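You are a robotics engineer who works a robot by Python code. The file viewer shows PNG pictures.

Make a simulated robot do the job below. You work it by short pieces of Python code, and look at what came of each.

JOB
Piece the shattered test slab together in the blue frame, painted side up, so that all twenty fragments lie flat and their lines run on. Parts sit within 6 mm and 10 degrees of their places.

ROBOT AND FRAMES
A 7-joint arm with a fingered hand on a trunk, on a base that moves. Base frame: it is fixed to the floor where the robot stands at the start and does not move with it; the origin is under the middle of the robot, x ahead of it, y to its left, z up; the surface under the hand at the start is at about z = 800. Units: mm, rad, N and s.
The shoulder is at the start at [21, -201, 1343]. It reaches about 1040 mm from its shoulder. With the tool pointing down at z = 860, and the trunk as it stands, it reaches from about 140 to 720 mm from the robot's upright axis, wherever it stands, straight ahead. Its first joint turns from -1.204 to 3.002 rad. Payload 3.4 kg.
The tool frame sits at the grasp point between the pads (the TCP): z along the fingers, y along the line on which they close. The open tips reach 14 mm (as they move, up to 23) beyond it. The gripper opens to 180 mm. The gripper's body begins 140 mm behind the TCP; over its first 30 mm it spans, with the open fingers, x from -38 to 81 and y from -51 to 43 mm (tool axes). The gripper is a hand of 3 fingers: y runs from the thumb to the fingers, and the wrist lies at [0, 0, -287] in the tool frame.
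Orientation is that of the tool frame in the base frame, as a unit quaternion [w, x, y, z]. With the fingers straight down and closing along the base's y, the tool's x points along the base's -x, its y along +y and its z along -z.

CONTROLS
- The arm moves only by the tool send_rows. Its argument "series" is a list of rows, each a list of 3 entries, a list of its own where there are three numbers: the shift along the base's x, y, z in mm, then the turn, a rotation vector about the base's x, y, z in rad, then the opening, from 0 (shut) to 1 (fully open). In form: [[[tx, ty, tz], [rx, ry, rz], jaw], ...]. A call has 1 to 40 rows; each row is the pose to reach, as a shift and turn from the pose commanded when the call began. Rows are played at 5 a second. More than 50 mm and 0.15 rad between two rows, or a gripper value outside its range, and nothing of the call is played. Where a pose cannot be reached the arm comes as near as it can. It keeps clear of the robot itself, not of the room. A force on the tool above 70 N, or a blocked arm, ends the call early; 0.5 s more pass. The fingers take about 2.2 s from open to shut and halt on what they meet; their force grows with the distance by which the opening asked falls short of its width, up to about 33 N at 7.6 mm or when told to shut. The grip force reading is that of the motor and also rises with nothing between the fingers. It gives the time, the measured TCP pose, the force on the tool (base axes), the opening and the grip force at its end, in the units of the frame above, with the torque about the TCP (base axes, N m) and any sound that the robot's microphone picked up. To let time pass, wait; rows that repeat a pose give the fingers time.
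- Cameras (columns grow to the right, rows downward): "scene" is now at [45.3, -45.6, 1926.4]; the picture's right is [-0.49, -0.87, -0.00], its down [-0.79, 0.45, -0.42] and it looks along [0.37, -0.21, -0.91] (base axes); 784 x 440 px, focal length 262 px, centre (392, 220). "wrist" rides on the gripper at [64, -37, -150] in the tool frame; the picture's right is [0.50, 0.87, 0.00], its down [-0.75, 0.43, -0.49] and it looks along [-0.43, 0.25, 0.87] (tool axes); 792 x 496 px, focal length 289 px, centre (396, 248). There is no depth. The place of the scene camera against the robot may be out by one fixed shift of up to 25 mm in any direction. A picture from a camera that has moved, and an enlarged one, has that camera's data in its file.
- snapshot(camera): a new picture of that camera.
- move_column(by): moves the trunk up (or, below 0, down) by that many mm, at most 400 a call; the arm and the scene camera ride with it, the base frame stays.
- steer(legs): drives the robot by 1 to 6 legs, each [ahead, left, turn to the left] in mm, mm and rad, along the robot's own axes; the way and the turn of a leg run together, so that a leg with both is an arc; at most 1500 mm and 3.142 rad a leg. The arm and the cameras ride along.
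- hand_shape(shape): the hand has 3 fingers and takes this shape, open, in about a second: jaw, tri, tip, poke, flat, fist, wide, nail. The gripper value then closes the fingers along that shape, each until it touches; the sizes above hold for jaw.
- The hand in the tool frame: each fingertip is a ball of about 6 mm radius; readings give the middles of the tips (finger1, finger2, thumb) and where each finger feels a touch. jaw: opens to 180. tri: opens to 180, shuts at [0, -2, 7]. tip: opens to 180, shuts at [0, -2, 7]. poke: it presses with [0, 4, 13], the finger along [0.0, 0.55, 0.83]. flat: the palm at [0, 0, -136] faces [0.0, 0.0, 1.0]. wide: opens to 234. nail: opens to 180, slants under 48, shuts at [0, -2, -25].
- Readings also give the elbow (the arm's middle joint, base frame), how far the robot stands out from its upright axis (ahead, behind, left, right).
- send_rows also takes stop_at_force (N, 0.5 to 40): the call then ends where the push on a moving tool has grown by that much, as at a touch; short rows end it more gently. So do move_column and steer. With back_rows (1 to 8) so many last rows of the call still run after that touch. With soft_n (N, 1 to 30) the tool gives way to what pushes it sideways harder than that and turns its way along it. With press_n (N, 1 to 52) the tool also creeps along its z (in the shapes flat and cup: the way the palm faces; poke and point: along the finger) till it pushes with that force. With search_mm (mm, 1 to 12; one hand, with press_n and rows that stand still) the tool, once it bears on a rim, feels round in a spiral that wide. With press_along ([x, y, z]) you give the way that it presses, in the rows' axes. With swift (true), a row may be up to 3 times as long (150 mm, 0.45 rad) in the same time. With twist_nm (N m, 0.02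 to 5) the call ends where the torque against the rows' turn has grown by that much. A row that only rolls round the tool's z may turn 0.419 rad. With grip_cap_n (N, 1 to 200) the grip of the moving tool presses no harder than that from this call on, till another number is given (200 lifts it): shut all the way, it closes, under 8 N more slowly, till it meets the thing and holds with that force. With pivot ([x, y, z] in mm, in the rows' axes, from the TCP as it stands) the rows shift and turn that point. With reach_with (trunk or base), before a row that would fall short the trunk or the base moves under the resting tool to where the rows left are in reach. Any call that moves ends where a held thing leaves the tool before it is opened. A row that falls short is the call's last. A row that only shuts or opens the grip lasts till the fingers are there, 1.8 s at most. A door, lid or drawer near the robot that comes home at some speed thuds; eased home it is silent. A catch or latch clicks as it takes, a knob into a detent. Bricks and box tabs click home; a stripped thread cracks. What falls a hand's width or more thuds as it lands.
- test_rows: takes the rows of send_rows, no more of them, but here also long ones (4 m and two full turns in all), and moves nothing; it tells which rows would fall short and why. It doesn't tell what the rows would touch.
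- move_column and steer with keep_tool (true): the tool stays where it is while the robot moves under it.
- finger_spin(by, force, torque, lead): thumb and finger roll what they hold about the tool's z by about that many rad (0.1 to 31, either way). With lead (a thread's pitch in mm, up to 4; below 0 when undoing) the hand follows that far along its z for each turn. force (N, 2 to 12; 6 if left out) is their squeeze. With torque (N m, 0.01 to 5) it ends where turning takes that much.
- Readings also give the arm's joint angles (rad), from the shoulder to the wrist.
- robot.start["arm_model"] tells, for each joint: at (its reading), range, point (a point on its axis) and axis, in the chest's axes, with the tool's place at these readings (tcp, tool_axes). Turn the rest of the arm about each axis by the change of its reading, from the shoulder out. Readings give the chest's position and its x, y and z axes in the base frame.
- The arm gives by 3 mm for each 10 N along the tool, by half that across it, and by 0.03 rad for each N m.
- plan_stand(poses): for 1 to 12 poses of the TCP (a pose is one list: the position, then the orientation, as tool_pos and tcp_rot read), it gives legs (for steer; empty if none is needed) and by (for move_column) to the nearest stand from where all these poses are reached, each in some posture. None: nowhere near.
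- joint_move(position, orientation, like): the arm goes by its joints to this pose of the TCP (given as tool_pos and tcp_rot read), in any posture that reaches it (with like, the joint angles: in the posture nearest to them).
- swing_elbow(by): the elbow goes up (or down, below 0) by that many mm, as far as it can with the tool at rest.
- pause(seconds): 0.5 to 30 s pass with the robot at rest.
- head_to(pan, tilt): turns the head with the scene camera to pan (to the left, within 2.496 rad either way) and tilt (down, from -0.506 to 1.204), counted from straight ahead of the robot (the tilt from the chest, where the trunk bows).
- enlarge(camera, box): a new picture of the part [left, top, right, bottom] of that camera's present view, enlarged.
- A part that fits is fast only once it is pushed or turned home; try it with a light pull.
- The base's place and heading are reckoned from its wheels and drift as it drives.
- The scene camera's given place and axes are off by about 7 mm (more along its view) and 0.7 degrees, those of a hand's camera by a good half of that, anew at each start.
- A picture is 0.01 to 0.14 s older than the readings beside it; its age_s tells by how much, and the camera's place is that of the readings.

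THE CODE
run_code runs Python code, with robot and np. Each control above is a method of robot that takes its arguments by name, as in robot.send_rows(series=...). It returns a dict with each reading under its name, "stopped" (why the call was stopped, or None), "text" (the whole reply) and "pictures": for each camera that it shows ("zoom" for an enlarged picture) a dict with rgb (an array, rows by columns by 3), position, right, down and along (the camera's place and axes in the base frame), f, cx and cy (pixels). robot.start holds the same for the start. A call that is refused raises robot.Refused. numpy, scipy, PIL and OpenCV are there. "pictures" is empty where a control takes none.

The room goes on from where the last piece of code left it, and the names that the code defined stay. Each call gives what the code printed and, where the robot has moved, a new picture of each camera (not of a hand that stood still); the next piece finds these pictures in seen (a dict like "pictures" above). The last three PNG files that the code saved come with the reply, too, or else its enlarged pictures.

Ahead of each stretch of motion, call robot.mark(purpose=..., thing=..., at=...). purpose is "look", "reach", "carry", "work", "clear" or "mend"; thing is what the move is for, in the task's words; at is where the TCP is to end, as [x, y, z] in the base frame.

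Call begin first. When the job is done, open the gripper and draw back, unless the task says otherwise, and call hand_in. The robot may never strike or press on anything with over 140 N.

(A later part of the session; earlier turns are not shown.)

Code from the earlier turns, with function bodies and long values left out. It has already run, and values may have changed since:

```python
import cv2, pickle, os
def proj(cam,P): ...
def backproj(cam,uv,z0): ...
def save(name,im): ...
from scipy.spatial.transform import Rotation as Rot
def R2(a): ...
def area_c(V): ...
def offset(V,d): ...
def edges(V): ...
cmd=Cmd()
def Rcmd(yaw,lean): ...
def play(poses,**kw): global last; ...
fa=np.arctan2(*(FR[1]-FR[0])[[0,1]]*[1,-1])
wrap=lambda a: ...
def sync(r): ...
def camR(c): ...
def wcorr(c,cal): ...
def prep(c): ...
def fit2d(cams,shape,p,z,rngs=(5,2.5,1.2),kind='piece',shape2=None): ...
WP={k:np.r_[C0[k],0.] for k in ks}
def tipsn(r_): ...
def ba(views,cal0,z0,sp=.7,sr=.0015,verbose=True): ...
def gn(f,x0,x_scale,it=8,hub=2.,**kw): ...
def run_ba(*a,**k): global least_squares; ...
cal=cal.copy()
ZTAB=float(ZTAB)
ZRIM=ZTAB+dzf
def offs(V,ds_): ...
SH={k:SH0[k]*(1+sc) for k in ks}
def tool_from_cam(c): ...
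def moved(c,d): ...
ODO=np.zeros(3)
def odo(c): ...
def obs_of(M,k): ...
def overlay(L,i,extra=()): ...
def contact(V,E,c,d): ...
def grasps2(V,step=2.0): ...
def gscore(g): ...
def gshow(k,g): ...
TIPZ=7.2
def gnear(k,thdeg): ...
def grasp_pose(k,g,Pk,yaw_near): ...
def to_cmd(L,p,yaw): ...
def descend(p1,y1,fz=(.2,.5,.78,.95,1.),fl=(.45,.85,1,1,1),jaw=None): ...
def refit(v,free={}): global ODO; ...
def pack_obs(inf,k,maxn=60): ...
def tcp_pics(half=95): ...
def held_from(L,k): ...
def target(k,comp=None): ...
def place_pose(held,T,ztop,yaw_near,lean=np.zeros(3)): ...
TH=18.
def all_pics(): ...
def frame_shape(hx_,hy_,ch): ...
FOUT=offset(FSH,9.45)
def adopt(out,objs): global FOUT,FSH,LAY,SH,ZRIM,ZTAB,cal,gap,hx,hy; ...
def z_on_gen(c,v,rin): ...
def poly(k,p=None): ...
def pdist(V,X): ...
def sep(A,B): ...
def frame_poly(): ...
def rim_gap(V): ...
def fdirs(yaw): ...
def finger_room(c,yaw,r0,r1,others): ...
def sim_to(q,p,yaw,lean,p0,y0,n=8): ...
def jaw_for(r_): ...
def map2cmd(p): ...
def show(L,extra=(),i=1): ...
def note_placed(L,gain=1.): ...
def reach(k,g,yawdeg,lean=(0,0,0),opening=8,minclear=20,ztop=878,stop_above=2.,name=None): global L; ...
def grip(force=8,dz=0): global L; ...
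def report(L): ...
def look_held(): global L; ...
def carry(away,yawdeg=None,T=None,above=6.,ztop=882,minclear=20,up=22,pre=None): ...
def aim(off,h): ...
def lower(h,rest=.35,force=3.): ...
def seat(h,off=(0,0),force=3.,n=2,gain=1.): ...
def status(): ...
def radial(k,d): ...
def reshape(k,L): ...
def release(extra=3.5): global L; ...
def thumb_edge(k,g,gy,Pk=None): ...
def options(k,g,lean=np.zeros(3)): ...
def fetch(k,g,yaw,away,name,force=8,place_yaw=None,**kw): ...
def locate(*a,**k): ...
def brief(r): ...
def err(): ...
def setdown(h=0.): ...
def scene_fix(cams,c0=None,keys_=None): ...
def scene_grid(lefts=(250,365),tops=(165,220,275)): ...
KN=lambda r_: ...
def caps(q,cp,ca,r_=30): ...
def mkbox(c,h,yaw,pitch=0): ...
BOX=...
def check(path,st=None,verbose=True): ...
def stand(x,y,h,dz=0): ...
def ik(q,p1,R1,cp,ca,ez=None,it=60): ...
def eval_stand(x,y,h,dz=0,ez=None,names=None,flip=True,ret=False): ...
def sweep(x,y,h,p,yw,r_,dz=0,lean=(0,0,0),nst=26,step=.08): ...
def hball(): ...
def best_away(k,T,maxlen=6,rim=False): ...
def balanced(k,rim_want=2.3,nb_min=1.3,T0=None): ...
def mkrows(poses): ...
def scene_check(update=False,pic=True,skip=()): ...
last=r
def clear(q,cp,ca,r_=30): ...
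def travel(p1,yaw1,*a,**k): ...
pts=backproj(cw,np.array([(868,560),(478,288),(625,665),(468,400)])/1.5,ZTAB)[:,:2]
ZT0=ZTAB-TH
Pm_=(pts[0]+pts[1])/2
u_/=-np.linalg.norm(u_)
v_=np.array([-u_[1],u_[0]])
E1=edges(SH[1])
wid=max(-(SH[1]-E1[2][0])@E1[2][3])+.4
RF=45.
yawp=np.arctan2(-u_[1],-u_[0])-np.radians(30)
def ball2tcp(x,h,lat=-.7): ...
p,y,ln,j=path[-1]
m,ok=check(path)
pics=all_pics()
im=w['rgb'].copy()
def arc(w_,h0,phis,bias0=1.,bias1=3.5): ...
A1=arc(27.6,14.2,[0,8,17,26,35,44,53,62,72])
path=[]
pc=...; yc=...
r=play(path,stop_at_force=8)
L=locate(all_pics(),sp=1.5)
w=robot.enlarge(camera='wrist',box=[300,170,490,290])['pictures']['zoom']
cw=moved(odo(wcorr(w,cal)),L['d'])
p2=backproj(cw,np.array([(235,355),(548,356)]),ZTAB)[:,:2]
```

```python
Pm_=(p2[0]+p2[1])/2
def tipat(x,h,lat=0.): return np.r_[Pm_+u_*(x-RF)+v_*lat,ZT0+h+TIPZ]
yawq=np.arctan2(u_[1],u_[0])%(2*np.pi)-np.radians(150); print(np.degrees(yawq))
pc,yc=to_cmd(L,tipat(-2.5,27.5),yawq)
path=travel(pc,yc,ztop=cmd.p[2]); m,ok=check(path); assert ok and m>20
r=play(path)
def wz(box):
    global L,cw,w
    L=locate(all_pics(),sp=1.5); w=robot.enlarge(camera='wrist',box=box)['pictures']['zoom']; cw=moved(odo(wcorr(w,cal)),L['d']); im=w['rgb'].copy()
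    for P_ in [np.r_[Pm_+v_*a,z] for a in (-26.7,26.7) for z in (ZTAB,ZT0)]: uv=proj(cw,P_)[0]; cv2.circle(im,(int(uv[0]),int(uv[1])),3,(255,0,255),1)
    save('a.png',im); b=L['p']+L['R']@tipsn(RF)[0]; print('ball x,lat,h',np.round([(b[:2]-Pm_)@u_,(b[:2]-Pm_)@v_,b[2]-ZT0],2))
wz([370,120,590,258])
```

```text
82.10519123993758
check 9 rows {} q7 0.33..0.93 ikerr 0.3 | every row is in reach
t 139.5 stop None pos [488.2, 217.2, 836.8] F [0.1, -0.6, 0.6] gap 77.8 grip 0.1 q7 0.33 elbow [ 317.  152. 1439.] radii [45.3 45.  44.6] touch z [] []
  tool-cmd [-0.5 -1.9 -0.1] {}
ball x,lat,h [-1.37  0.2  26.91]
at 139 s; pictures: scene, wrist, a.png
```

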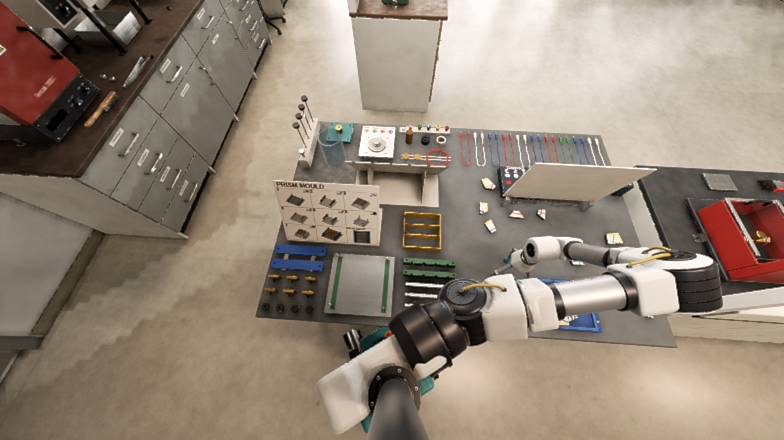

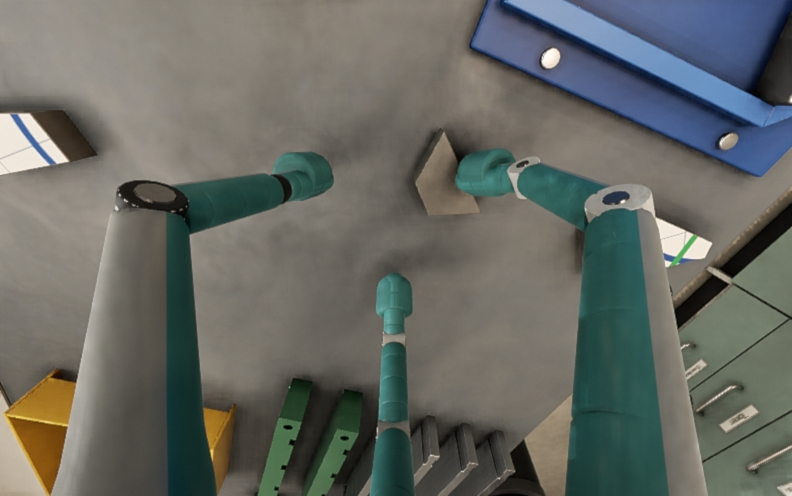

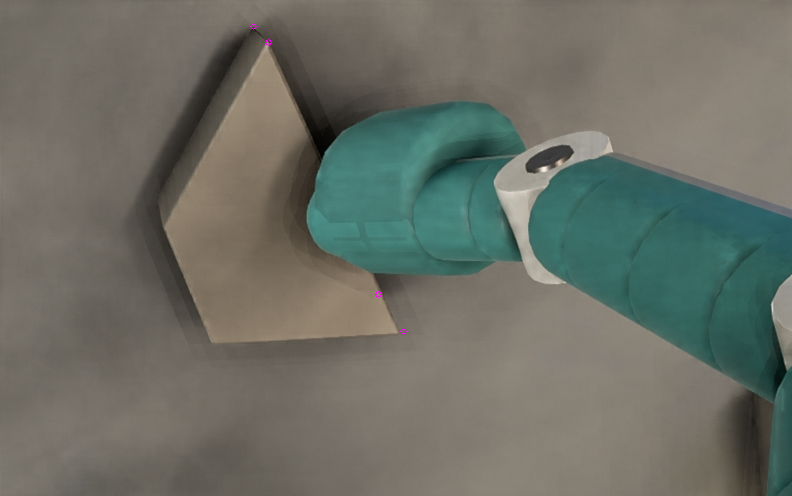

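```python
pc,yc=to_cmd(L,tipat(-2.2,22.3),L['yaw'])
r=play([(cmd.p+(pc-cmd.p)*f,yc,cmd.lean,cmd.jaw) for f in (.4,.7,.9,1,1)],stop_at_force=3); print(r['text'].split('\n')[3:10])
if r['stopped']: sync(r)
wz([370,120,590,258])
```

```text
t 140.6 stop None pos [488.7, 217.0, 832.5] F [0.5, 0.1, -0.5] gap 77.8 grip 0.0 q7 0.34 elbow [ 320.  150. 1432.] radii [45.3 45.  44.6] touch z [] []
['force: [0.5, 0.1, -0.5]', 'moment: [0.03, 0.0, 0.0]', 'finger_gap: 77.8', 'grip_force: 0.0', 'shape: jaw', 'fingertips: [[39.0, 23.0, 6.2], [-38.9, 22.6, 7.0], [-0.3, -44.6, 7.7]]', 'joint angles: [0.941, 2.103, -2.051, 1.847, -1.435, 0.499, 0.337]']
  tool-cmd [-0.4 -2.2 -0. ] {}
ball x,lat,h [-2.    0.33 22.2 ]
at 141 s; pictures: scene, wrist, a.png
```

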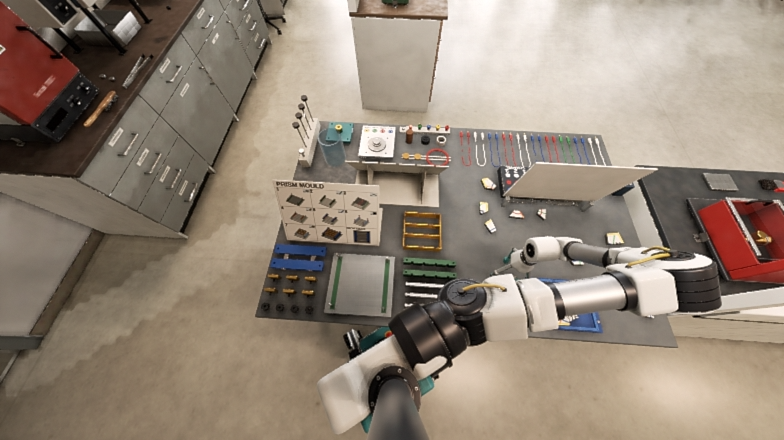

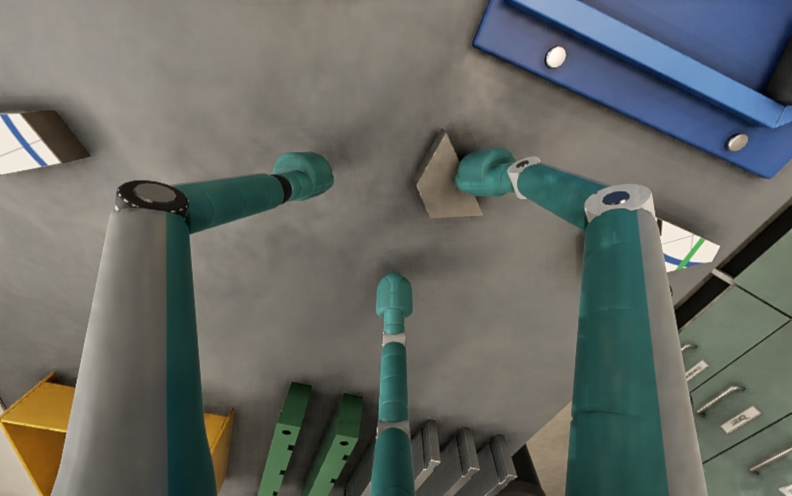

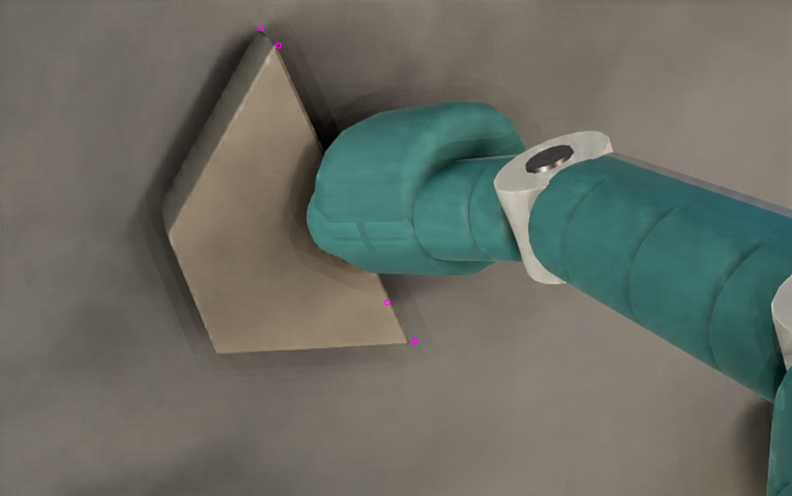

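```python
pc=cmd.p+[0,0,-2.4]
r=play([(cmd.p+(pc-cmd.p)*f,cmd.yaw,cmd.lean,cmd.jaw) for f in (.4,.75,1,1,1)],stop_at_force=3); print(r['text'].split('\n')[3:11])
if r['stopped']: sync(r)
wz([370,120,590,258])
print({j:f[1]['n'] for j,f in L['fits'].items()},L['d'])
```

```text
t 141.9 stop stopped in row 4: the force on the tool changed by as much as was asked; the commanded pose now lies on the row's line, as far along as the tool got pos [489.5, 218.1, 832.0] F [-0.4, -0.1, 1.9] gap 78.5 grip 0.1 q7 0.34 elbow [ 323.  152. 1431.] radii [45.3 45.  44.6] touch z [12.6, None, None] []
['force: [-0.4, -0.1, 1.9]', 'moment: [-0.03, 0.05, 0.01]', 'finger_gap: 78.5', 'grip_force: 0.1', 'shape: jaw', 'fingertips: [[39.0, 23.0, 6.2], [-38.9, 22.6, 7.0], [-0.3, -44.6, 7.7]]', 'touch: [[40.1, 22.8, 12.6], -, -]', 'joint angles: [0.937, 2.098, -2.049, 1.843, -1.435, 0.501, 0.34]']
  tool-cmd [-1.4 -4.  -1.2] {}
ball x,lat,h [-2.28  0.73 21.5 ]
{5: 62, 18: 65, 'F': 103} [ 1.90072147e+00  2.30822400e+00 -4.91359022e-01 -1.91179930e-03
  1.11717912e-04 -5.05652431e-04]
at 142 s; pictures: scene, wrist, a.png
```

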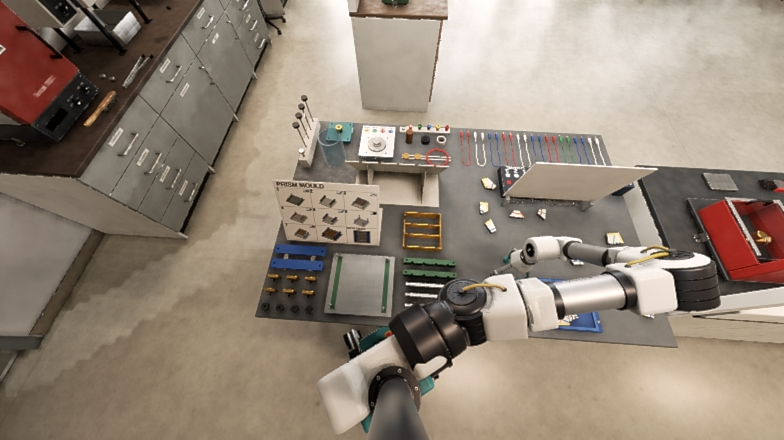

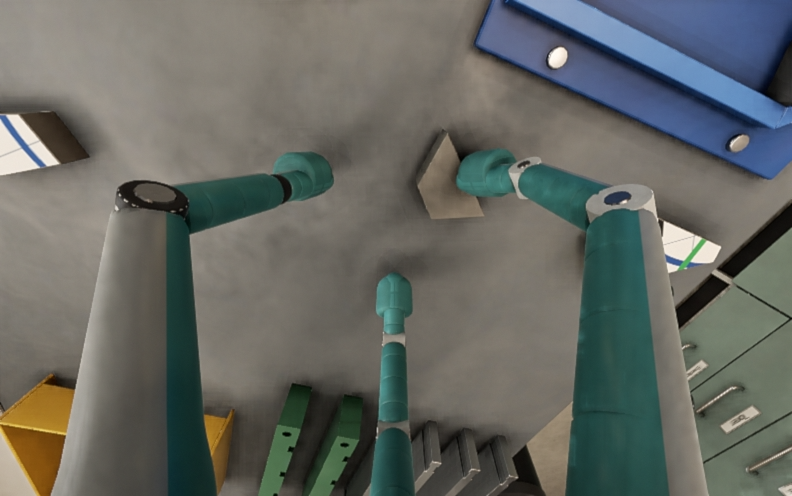

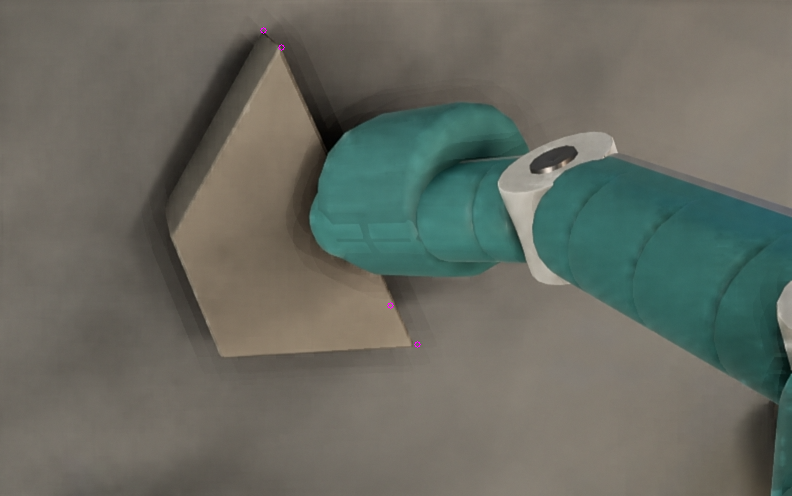

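```python
def toparc(H,x0,phis,bias=1.4):
    out=[]
    for ph in np.radians(phis):
        a,b=-(x0+6*ph),H+5.5; out.append((a*np.cos(ph)+b*np.sin(ph)+x0,-a*np.sin(ph)+b*np.cos(ph)-b-.3-bias*ph/np.radians(phis[-1])))
    return out
uo=R2(-ODO[2])@u_
A2=toparc(17.5,2.3,[4,11,19,28,37,46,55,63,70]); A2+=[(A2[-1][0]+4,A2[-1][1]),(A2[-1][0]+8,A2[-1][1]+3)]; print(np.round(A2,1))
path=[(cmd.p+np.r_[uo*x,h],cmd.yaw,cmd.lean,cmd.jaw) for x,h in A2]
r=play(path,stop_at_force=12)
if r['stopped']: sync(r)
wz([330,120,550,258])
```

```text
[[ 1.2 -0.2]
 [ 3.3 -0.3]
 [ 5.7 -0.5]
 [ 8.5 -1.1]
 [11.2 -2. ]
 [13.9 -3.1]
 [16.5 -4.6]
 [18.8 -6.2]
 [20.6 -7.8]
 [24.6 -7.8]
 [28.6 -4.8]]
t 144.6 stop None pos [470.4, 195.6, 826.2] F [-0.2, -0.1, 0.0] gap 78.4 grip 0.1 q7 0.22 elbow [ 306.  149. 1435.] radii [46.5 45.  44.6] touch z [] []
  tool-cmd [-0.  -3.5 -0.1] {}
ball x,lat,h [25.05  1.61 17.67]
at 145 s; pictures: scene, wrist, a.png
```

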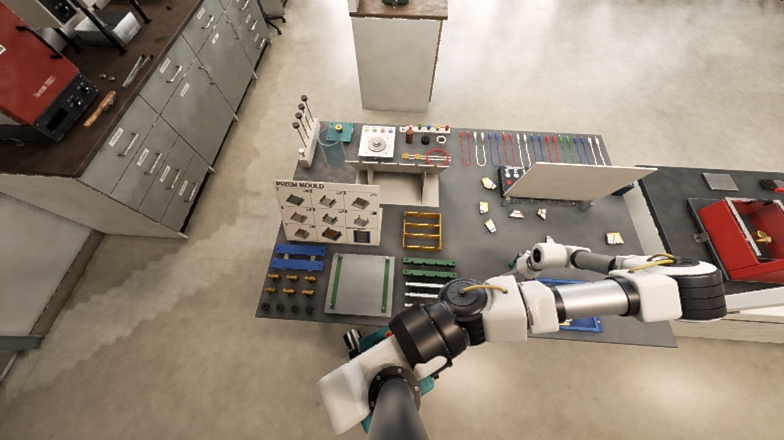

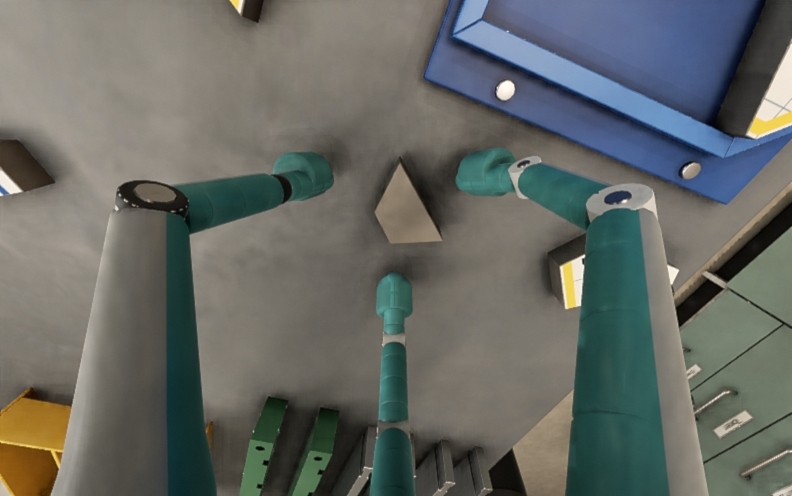

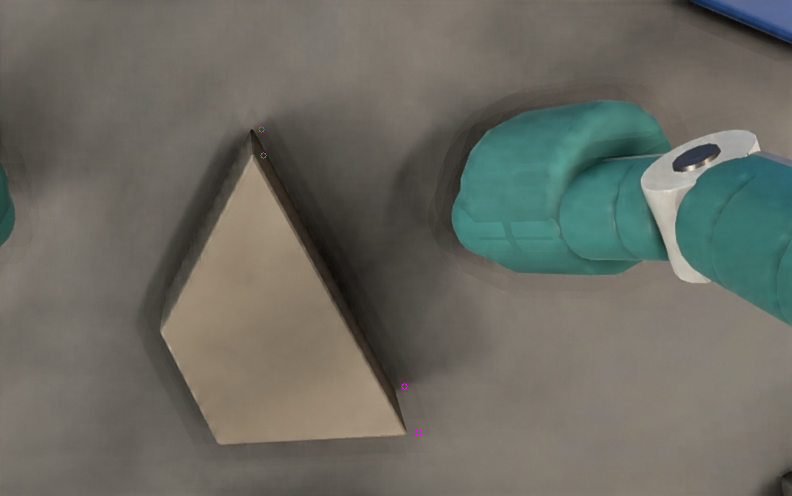

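```python
p2=backproj(cw,np.array([(254,154),(406,435)]),ZTAB-.7)[:,:2]; print(np.round((p2-Pm_)@np.c_[u_,v_],1))
Pm_=(p2[0]+p2[1])/2; d_=(p2[0]-p2[1])/np.linalg.norm(p2[0]-p2[1]); v_=d_*np.sign(d_@v_); u_=np.array([v_[1],-v_[0]]); print(u_,v_)
seq=[(19,21),(11,26),(2,27),(-2.6,25),(-2.8,23)]
path=[(to_cmd(L,tipat(x,h),L['yaw'])[0],cmd.yaw,cmd.lean,cmd.jaw) for x,h in seq]
r=play(path); wz([370,120,590,258])
```

```text
[[ -1.2  27.5]
 [ -2.1 -26.6]]
[-0.62824027 -0.77801938] [ 0.77801938 -0.62824027]
t 145.9 stop None pos [490.0, 220.7, 832.7] F [-0.2, -0.4, 1.9] gap 78.5 grip 0.0 q7 0.35 elbow [ 328.  154. 1434.] radii [46.5 45.  44.6] touch z [13.8, None, None] []
  tool-cmd [-0.8 -2.4 -0.3] {}
ball x,lat,h [-3.13 -0.68 22.66]
at 146 s; pictures: scene, wrist, a.png
```

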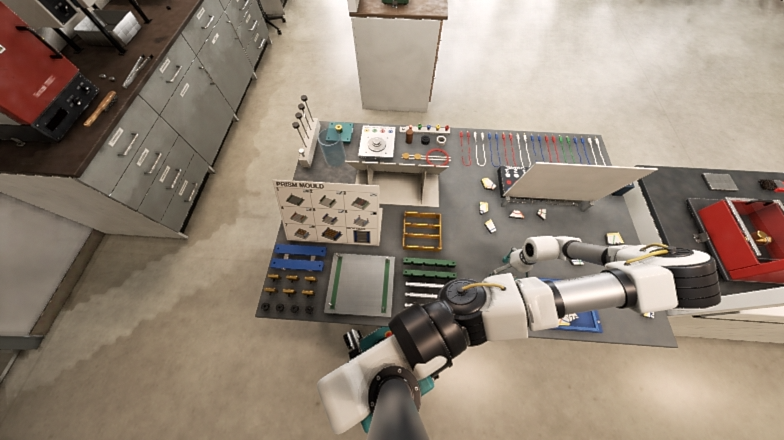

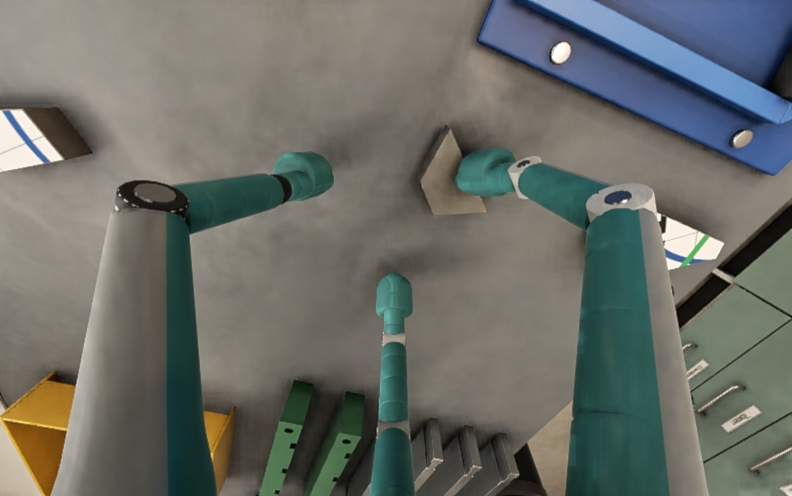

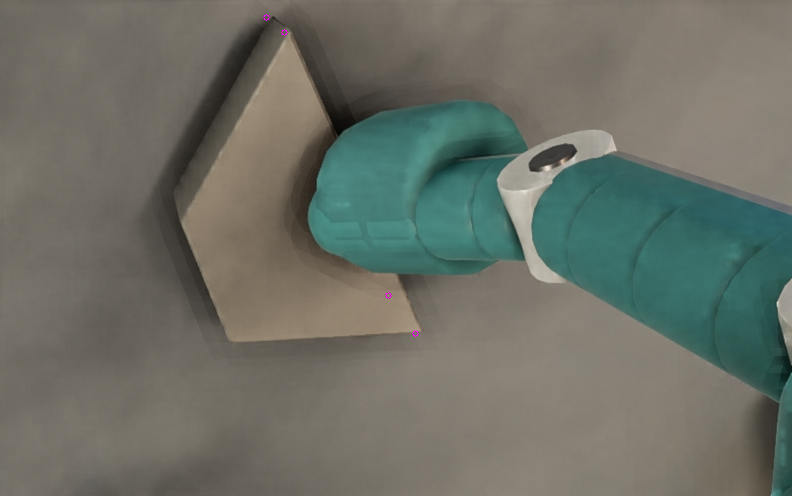

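```python
uo=R2(-ODO[2])@u_
A3=toparc(17.5,3.5,np.arange(0,31,4.),bias=0); A3=[(x,h+.3) for x,h in A3]; print(np.round(A3,1))
path=[(cmd.p+np.r_[uo*x,h],cmd.yaw,cmd.lean,cmd.jaw) for x,h in A3]
r=play(path,press_n=3); print(r['text'].split('\n')[3:11],r['text'].split('\n')[-3:])
sync(r); wz([350,110,570,248])
```

```text
[[0.  0. ]
 [1.2 0.2]
 [2.4 0.4]
 [3.6 0.5]
 [4.9 0.5]
 [6.1 0.5]
 [7.4 0.5]
 [8.6 0.3]]
t 147.8 stop None pos [485.2, 212.5, 830.7] F [-0.1, -0.5, -0.9] gap 78.4 grip 0.0 q7 0.31 elbow [ 324.  153. 1435.] radii [46.2 45.  44.6] touch z [] []
['force: [-0.1, -0.5, -0.9]', 'moment: [0.01, 0.02, 0.02]', 'finger_gap: 78.4', 'grip_force: 0.0', 'shape: jaw', 'fingertips: [[40.0, 23.1, 7.9], [-38.9, 22.6, 7.0], [-0.3, -44.6, 7.7]]', 'joint angles: [0.918, 2.1, -2.058, 1.84, -1.407, 0.473, 0.311]', 'elbow: [324.4, 153.3, 1435.2]'] ['chest axes: [[0.8074, 0.59, -0.0044], [-0.5899, 0.8074, 0.0064], [0.0074, -0.0026, 1.0]]', 'head pan, tilt: [-0.517, 1.127]', 'stops so far: 1']
  tool-cmd [-1.  -2.5 -0.9] {}
ball x,lat,h [ 5.02 -0.2  20.52]
at 148 s; pictures: scene, wrist, a.png
```

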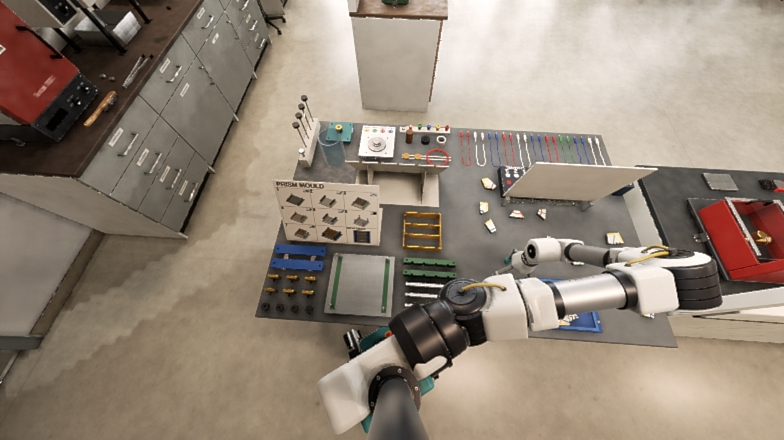

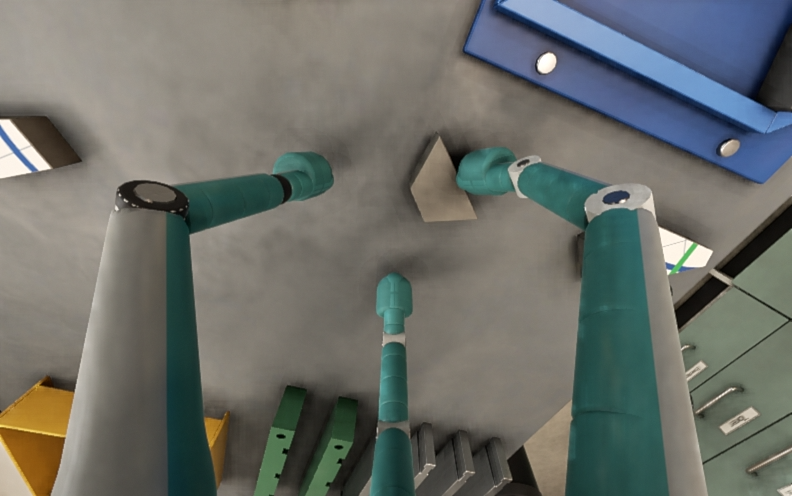

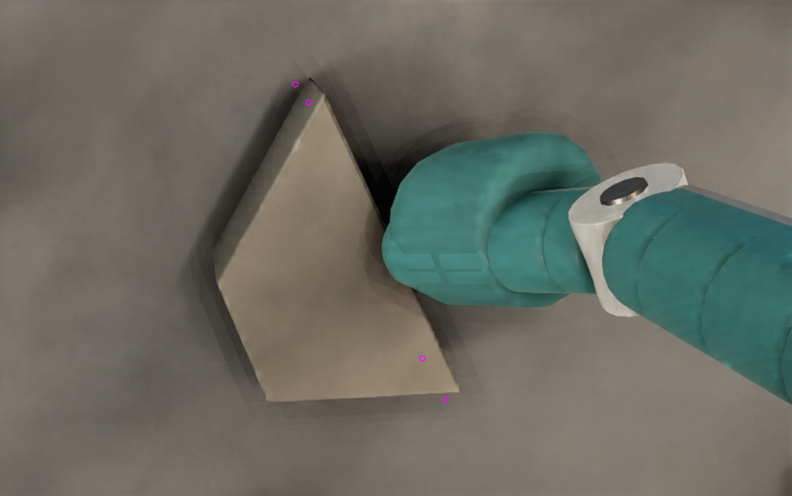

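```python
p4=backproj(cw,np.array([(324,95),(459,392),(267,402),(219,286)]),ZTAB-.5)[:,:2]; print(np.round(p4,1),np.linalg.norm(np.roll(p4,-1,0)-p4,axis=1))
pe=robot.enlarge(camera='wrist',box=[440,0,792,220])['pictures']['zoom']; cpe=moved(odo(wcorr(pe,cal)),L['d']); save('a.png',pe['rgb'])
print(np.round(poly(18)),np.round(poly(9)))
for z in (806.,807.): print(np.round(backproj(L['cams'][0],np.array([(464,52),(765,184)]),z),1))
```

```text
[[479.  159.8]
 [437.4 193.2]
 [466.2 206.9]
 [481.7 191.5]] [53.35383645 31.92086404 21.75452724 31.90626422]
[[361. 183.]
 [343. 156.]
 [288. 156.]
 [283. 166.]
 [335. 210.]] [[601. 105.]
 [584.  67.]
 [559.  63.]
 [566. 129.]]
[[483.  120.9 806. ]
 [281.  111.  806. ]]
[[483.1 121.1 807. ]
 [282.4 111.2 807. ]]
at 148 s; pictures: a.png
```

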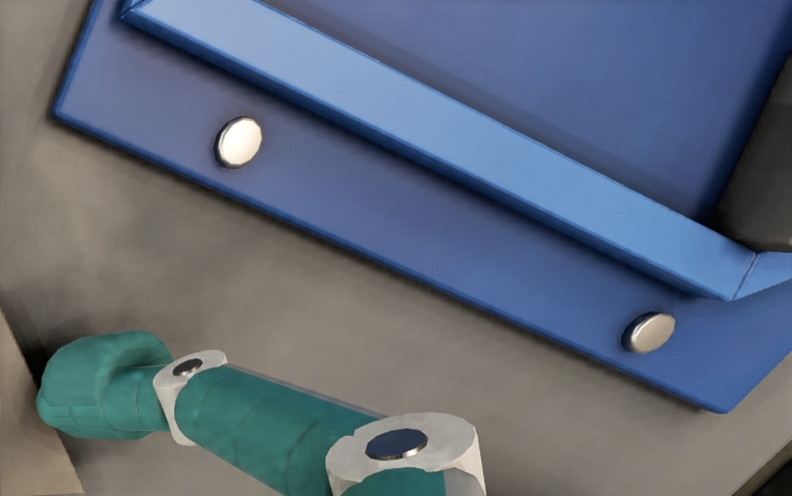

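```python
PE=backproj(cpe,np.array([(55,117),(722,412)]),807.)[:,:2]; print(PE,(PE-WP['F'][:2])@R2(WP['F'][2]))
PEy=float(((PE-WP['F'][:2])@R2(WP['F'][2]))[:,1].mean())
c4=area_c(p4)[1]; V4=offset(p4-c4,-.35); G4=[g for g in grasps2(V4,1.) if set(g['es'])=={0,1,3}]; g4=max(G4,key=lambda g:g['mg']); gshow('1flip',g4)
n_long=edges(V4)[0][3]; yw=g4['th']-np.radians(30); yw+=np.round((np.arctan2(n_long[1],n_long[0])+np.pi/2-yw)/(2*np.pi/3))*2*np.pi/3; print(np.degrees(yw))
DEPTH=5.4
gp4=np.r_[c4+g4['c'],ZTAB-DEPTH+TIPZ]; pc,yc=to_cmd(L,gp4+[0,0,1.5],yw)
path=travel(pc+[0,0,7],yc,jaw_for(g4['r']+9),ztop=842,up=0); p,y,ln,j=path[-1]
path=[(p_,y_,l_,cmd.jaw+(j-cmd.jaw)*max(0,(i+1)/len(path)*4-3)) for i,(p_,y_,l_,j_) in enumerate(path)]+[(pc+[0,0,2],y,ln,j),(pc,y,ln,j)]
print(np.round([p_[0][2] for p_ in path],0))
BOX['table']=mkbox([700,300,752],[470,740,50],fa)
# dry run of the tilt
fz=WP['F'][2]; beta=np.radians(68); leanT=Rot.from_euler('z',fz).apply([-beta,0,0]); tgt=np.array([462,135,832.])
test=path+[(pc+(tgt-pc)*f+[0,0,25*np.sin(np.pi*f)],y+(fz-y)*f,leanT*f,j) for f in np.arange(1,13)/12]
m,ok=check(test); print(robot.test_rows(series=mkrows(test))['text'])
q=np.array(last['joint angles']); cp,ca=np.array(last['chest position']),np.array(last['chest axes'])
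for p_,y_,l_,j_ in test: q,er,el=ik(q,p_,Rcmd(y_,l_).as_matrix(),cp,ca)
print(np.round(q,2),np.round(el),[(n,np.round(a),np.round(b)) for n,a,b,r_ in caps(q,cp,ca,21) if n in('cross','cam','palm','fore2')])
```

```text
[[482.94324478 120.96729748]
 [285.14667604 111.69315851]] [[ 99.21844867 134.28084152]
 [-98.7944269  133.65364924]]
1flip (1, 0, 3) th 111 r 21.1 mg [ 5.1 23.8  4.8] dev [-4. -0. -4.] c [1.5 3.4] score 7
-38.99999999999999
[833. 835. 836. 838. 839. 840. 841. 842. 842. 842. 841. 841. 840. 838.
 837. 835. 833. 831. 826. 824.]
check 32 rows {'table': (18, 'f30')} q7 -0.00..2.38 ikerr 0.3 | every row is in reach
every row is in reach
fingertips at the last pose, as now bent (base frame): [[421.0, 134.0, 807.0], [500.0, 138.0, 807.0], [462.0, 110.0, 870.0]]
[-0.76  1.23 -0.51  2.03  0.38 -1.94 -0.  ] [ 380.  177. 1219.] [('fore2', array([ 390.,  233., 1115.]), array([384., 398., 939.])), ('cross', array([384., 398., 939.]), array([450., 401., 940.])), ('palm', array([453., 348., 918.]), array([455., 288., 894.])), ('cam', array([415., 301., 924.]), array([384., 269., 933.]))]
at 148 s; pictures: scene, wrist
```

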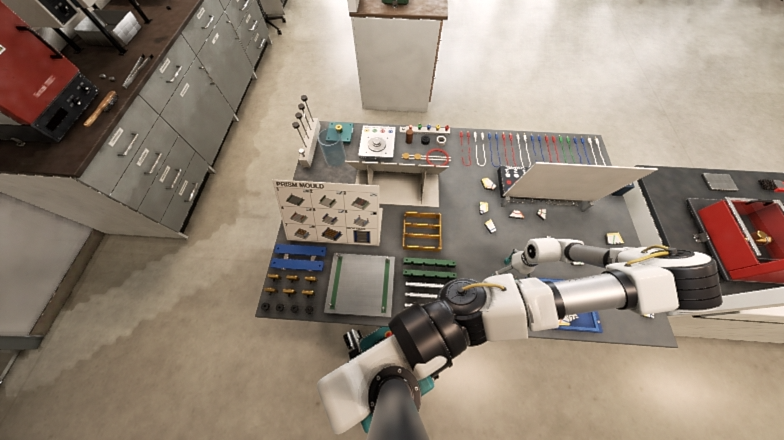

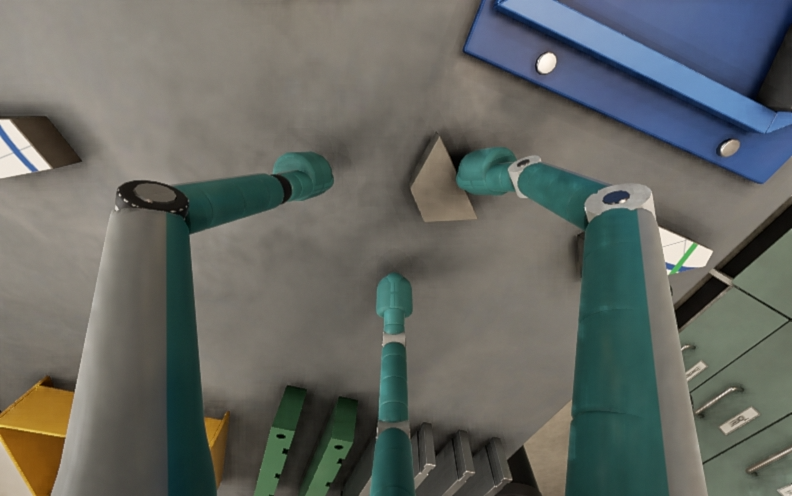

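```python
robot.mark(purpose='mend',thing='fallen ring fragment, to turn it painted side up',at=pc.tolist())
r=play(path)
L=locate(all_pics(),sp=1.5); w=robot.enlarge(camera='wrist',box=[301,150,491,269])['pictures']['zoom']; cw=moved(odo(wcorr(w,cal)),L['d']); im=w['rgb'].copy()
cv2.polylines(im,[np.int32(proj(cw,np.c_[p4,np.full(4,ZTAB-.3)])[0])],True,(255,0,255),1,cv2.LINE_AA); save('a.png',im); print(gp4-L['p'],np.degrees(yw-L['yaw']),list(L['fits']))
```

```text
t 152.3 stop None pos [465.9, 192.4, 823.8] F [0.1, 0.2, 0.5] gap 49.7 grip 0.0 q7 2.02 elbow [ 368.  174. 1459.] radii [29.6 29.3 31.4] touch z [] []
  tool-cmd [-0.3 -3.5 -1.1] {}
[-0.89167198  1.15942036 -1.28412687] 0.04634406623224585 [2, 5, 7, 8, 9, 10, 13, 'F']
at 152 s; pictures: scene, wrist, a.png
```

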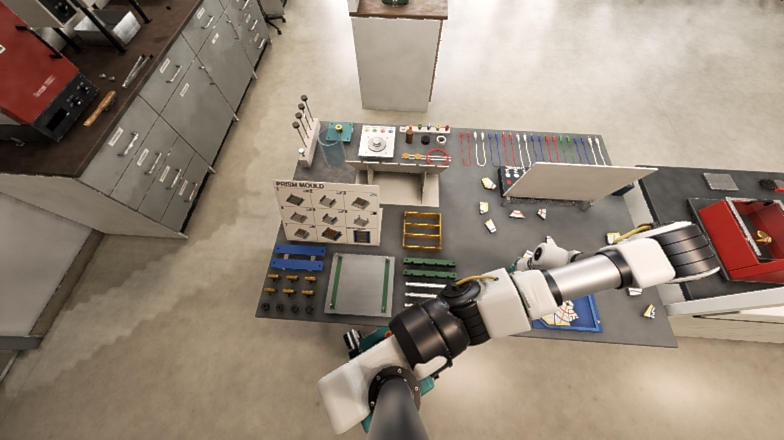

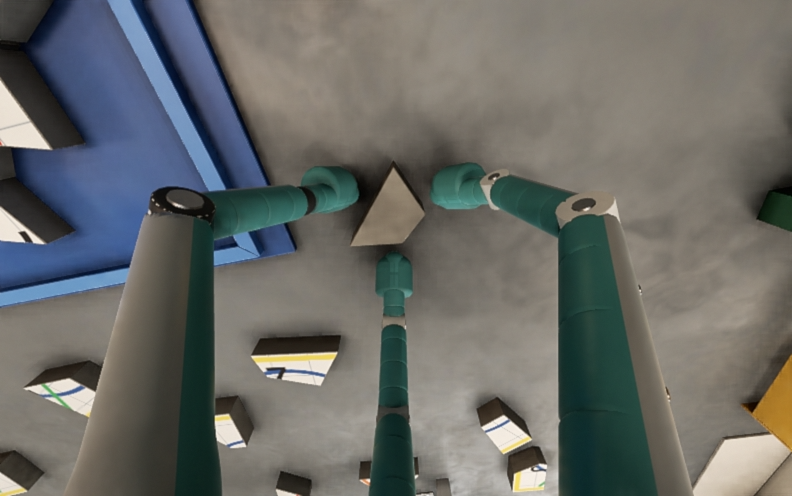

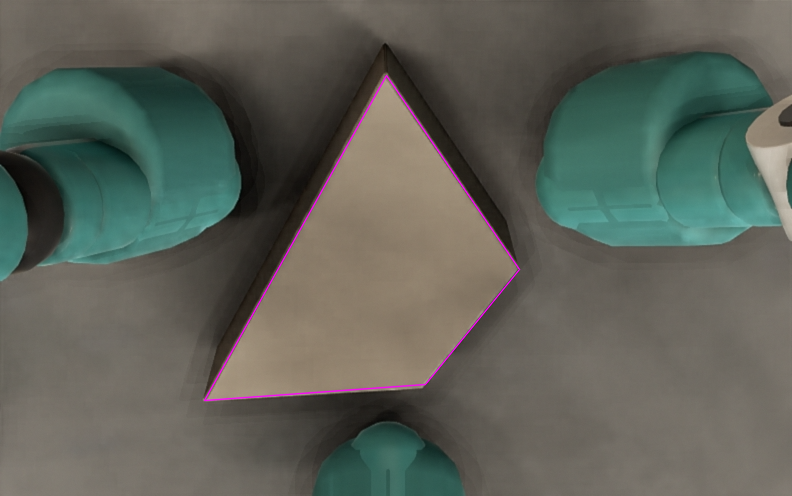

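```python
pc,yc=to_cmd(L,gp4,yw)
r=play([(pc,yc,cmd.lean,cmd.jaw),(pc,yc,cmd.lean,0.)],grip_cap_n=10); print(r['touch'],r['fingertips'])
L=locate(all_pics(),sp=1.5); w=robot.enlarge(camera='wrist',box=[301,150,491,269])['pictures']['zoom']; cw=moved(odo(wcorr(w,cal)),L['d']); im=w['rgb'].copy()
cv2.polylines(im,[np.int32(proj(cw,np.c_[p4,np.full(4,ZTAB-.3)])[0])],True,(255,0,255),1,cv2.LINE_AA); save('a.png',im); print(gp4-L['p'])
```

```text
t 154.1 stop None pos [465.7, 194.7, 822.2] F [0.5, -0.5, -0.1] gap 29.7 grip 7.2 q7 2.02 elbow [ 368.  177. 1458.] radii [19.  20.5 18.6] touch z [6.7, 7.6, 7.0] []
[[13.1, 8.1, 6.7], [-14.9, 7.8, 7.6], [0.6, -15.9, 7.0]] [[16.2, 10.0, 6.3], [-17.8, 10.1, 7.3], [-0.4, -18.6, 6.3]]
  tool-cmd [-0.6 -3.5 -1.1] {}
[ 0.34656271 -0.00159057 -0.00499168]
at 154 s; pictures: scene, wrist, a.png
```

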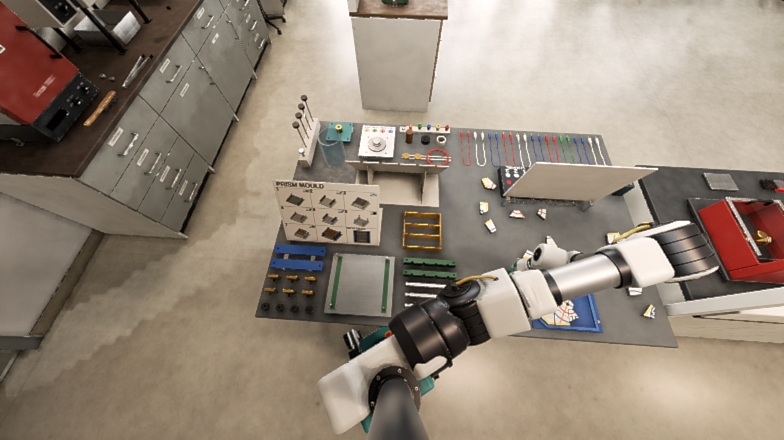

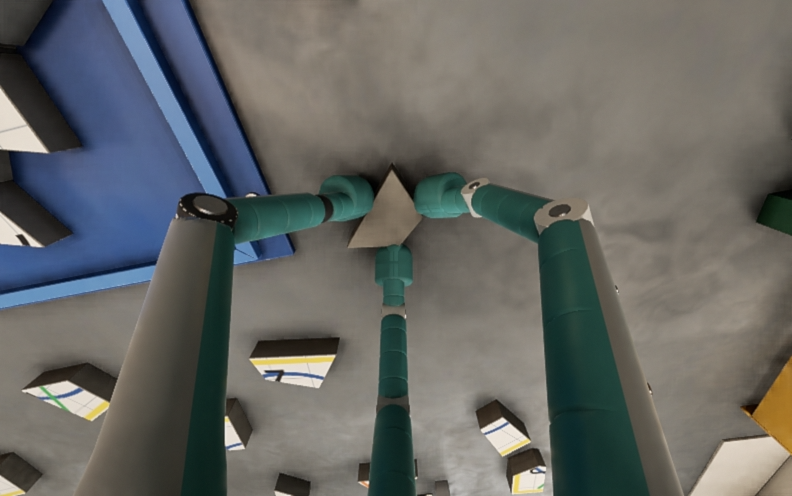

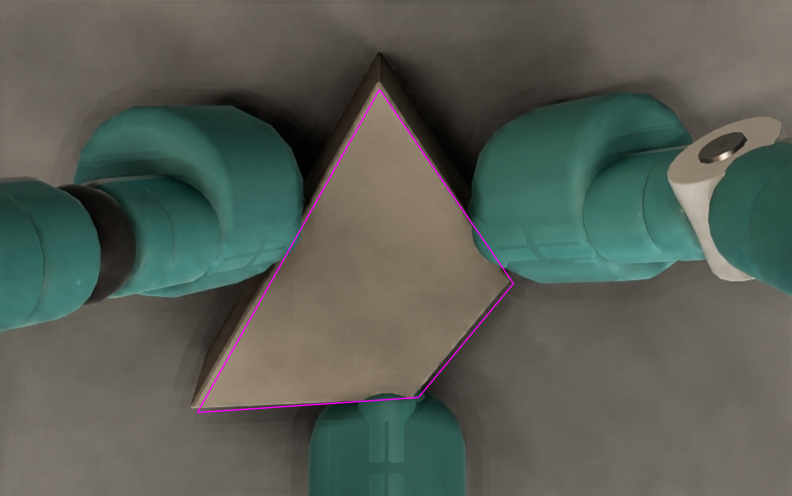

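```python
p5=backproj(cw,np.array([(380,84),(192,407),(413,397),(511,280)]),ZTAB-.3); T5=(p5-L['p'])@L['R']; print(np.round(T5,1))
piv=T5[2:]+[0,0,17.7]; pm=piv.mean(0); dsh=piv[1]-piv[0]; skew=np.arctan2(dsh[1],dsh[0]); skew=wrap(2*skew)/2; print('skew',np.degrees(skew))
F_=WP['F']; beta=np.radians(68); leanT=Rot.from_euler('z',F_[2]).apply([-beta,0,0])
def lows(yaw):
    R=Rcmd(yaw,leanT); pz=R.apply(piv)[:,2]; out=[]
    for t in np.array(last['fingertips'])[:2]:
        c=np.r_[t[:2]*(1+5.7/np.linalg.norm(t[:2])),7.]; out.append(R.apply(c)[2]-11.7*np.sin(beta)+1-pz.min())
    return np.round(pz-pz.min(),1),np.round(out,1)
for dy in (-1,-.5,0,.5,1): print(dy,lows(F_[2]+dy*skew))
```

```text
[[ 24.8 -15.5   2.2]
 [-28.7 -16.2   1.7]
 [-11.6  10.6   2.1]
 [ 10.6  13.    2.3]]
skew 6.282528125134165
-1 (array([4.6, 0. ]), array([-6. , -1.5]))
-0.5 (array([3.5, 0. ]), array([-5.5, -3.2]))
0 (array([2.3, 0. ]), array([-5. , -4.9]))
0.5 (array([1.2, 0. ]), array([-4.4, -6.6]))
1 (array([0.1, 0. ]), array([-3.9, -8.3]))
at 154 s; pictures: none, as the robot has not moved
```

```python
yawT=F_[2]+.5*skew; RT=Rcmd(yawT,leanT)
def piv_pose(yf,z): return np.r_[F_[:2]+R2(F_[2])@[12,yf],z]-RT.apply(pm)
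tgt=piv_pose(111,ZRIM+9); pc,_=to_cmd(L,tgt,yawT); print(tgt)
lean_c=Rot.from_euler('z',-ODO[2]).apply(leanT)
path=travel(pc,yawT-ODO[2],lean1=lean_c,ztop=862,up=18,wmax=.11)
m,ok=check(path); assert ok and m>10
q=np.array(last['joint angles']); cp,ca=np.array(last['chest position']),np.array(last['chest axes'])
for p_,y_,l_,j_ in path: q,er,el=ik(q,p_,Rcmd(y_,l_).as_matrix(),cp,ca)
print(np.round(q,2),np.round(el))
for n,a,b,r_ in caps(q,cp,ca,21):
    if n in('f30','f150','m30','m150'):
        P=a+np.linspace(0,1,10)[:,None]*(b-a); d=np.hypot(np.maximum(0,pdist(poly(18),P[:,:2]+[-4,-4])),np.maximum(0,P[:,2]-9-ZTAB))-r_; print(n,'to 18 at touch-down',d.min().round(1))
print(np.round([Rcmd(y_,l_).apply(pm)[2]+p_[2] for p_,y_,l_,j_ in path]))
```

```text
[396.33924693 107.91994108 843.05393628]
check 18 rows {'table': (34, 'f150')} q7 0.13..2.31 ikerr 0.3 | every row is in reach
[-0.96  1.3  -0.52  2.13  0.36 -1.88  0.13] [ 383.  168. 1251.]
f30 to 18 at touch-down 7.8
m30 to 18 at touch-down 7.8
f150 to 18 at touch-down 73.1
m150 to 18 at touch-down 56.6
[808. 821. 825. 828. 831. 834. 836. 838. 839. 839. 839. 839. 838. 836.
 834. 832. 829. 826.]
at 154 s; pictures: scene, wrist
```

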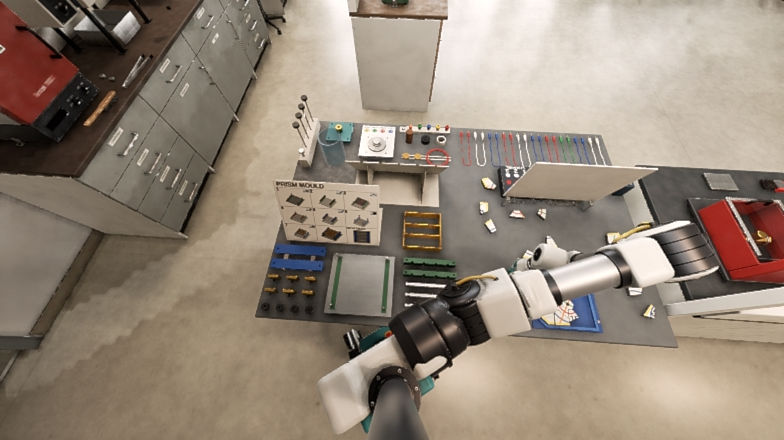

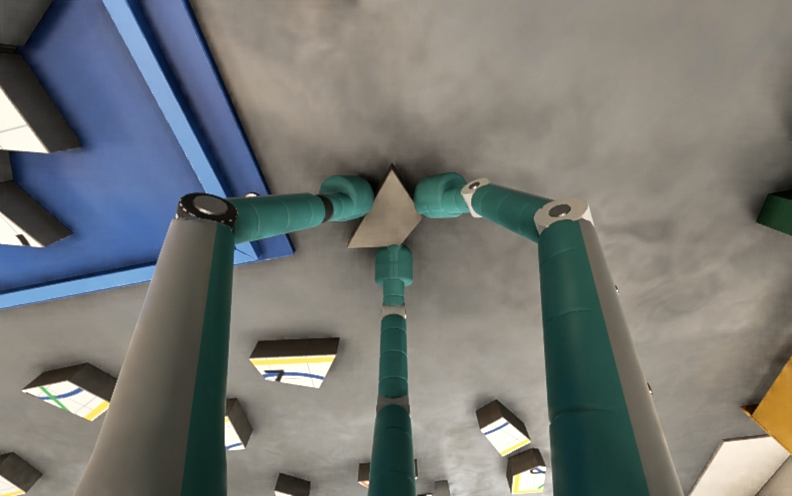

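```python
path=travel(pc,yawT-ODO[2],lean1=lean_c,ztop=874,up=22,wmax=.11); m,ok=check(path); assert ok and m>10
robot.mark(purpose='mend',thing='fallen ring fragment, to roll it over the rim painted side up',at=(pc-[0,0,9]).tolist())
r=play(path); print(r['joint angles'],r['tcp_rot'],r.get('touch'))
def tool_meas(use=None):
    global L
    L=locate(all_pics(),sp=1.5,use=use); R=L['R']; P=L['p']+piv@R.T
    print('pivot in frame',np.round((P[:,:2]-F_[:2])@R2(F_[2]),1),'over rim',np.round(P[:,2]-ZRIM,1),'tilt',np.degrees(np.arccos(-R[2,2])).round(1),{j:f[1]['n'] for j,f in L['fits'].items()},np.round(L['d'][:3],1))
    c=L['cams'][1]; im=overlay(L,1)
    for Q in (T5,T5+[0,0,17.7]): cv2.polylines(im,[np.int32(proj(c,L['p']+Q@R.T)[0])],True,(0,200,255),1,cv2.LINE_AA)
    cv2.polylines(im,[np.int32(proj(c,np.c_[FOUT@R2(F_[2]).T+F_[:2],np.full(5,ZRIM)])[0])],True,(255,0,255),1,cv2.LINE_AA)
    save('a.png',im)
if not r['stopped']: tool_meas()
```

```text
check 18 rows {'table': (34, 'f150')} q7 0.13..2.32 ikerr 0.2 | every row is in reach
t 158.7 stop None pos [397.6, 111.3, 843.7] F [0.5, -0.4, -1.0] gap 29.5 grip 9.8 q7 0.16 elbow [ 391.  178. 1253.] radii [19.  20.5 19.9] touch z [6.6, 6.6, 6.3] []
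[-0.906, 1.312, -0.595, 2.136, 0.379, -1.887, 0.164] [-0.002, -0.043, 0.827, -0.56] [[12.9, 8.1, 6.6], [-14.5, 8.7, 6.6], [0.2, -15.8, 6.3]]
  tool-cmd [-0.3 -3.7 -0.5] {}
pivot in frame [[ 23.9 110.1]
 [  1.6 110.4]] over rim [10.2  9. ] tilt 68.2 {4: 84, 6: 152, 7: 114, 8: 94, 9: 158, 10: 68, 11: 92, 13: 51, 14: 179, 17: 117, 18: 101, 19: 102, 'F': 233} [ 3.2 -0.3  0.7]
at 159 s; pictures: scene, wrist, a.png
```

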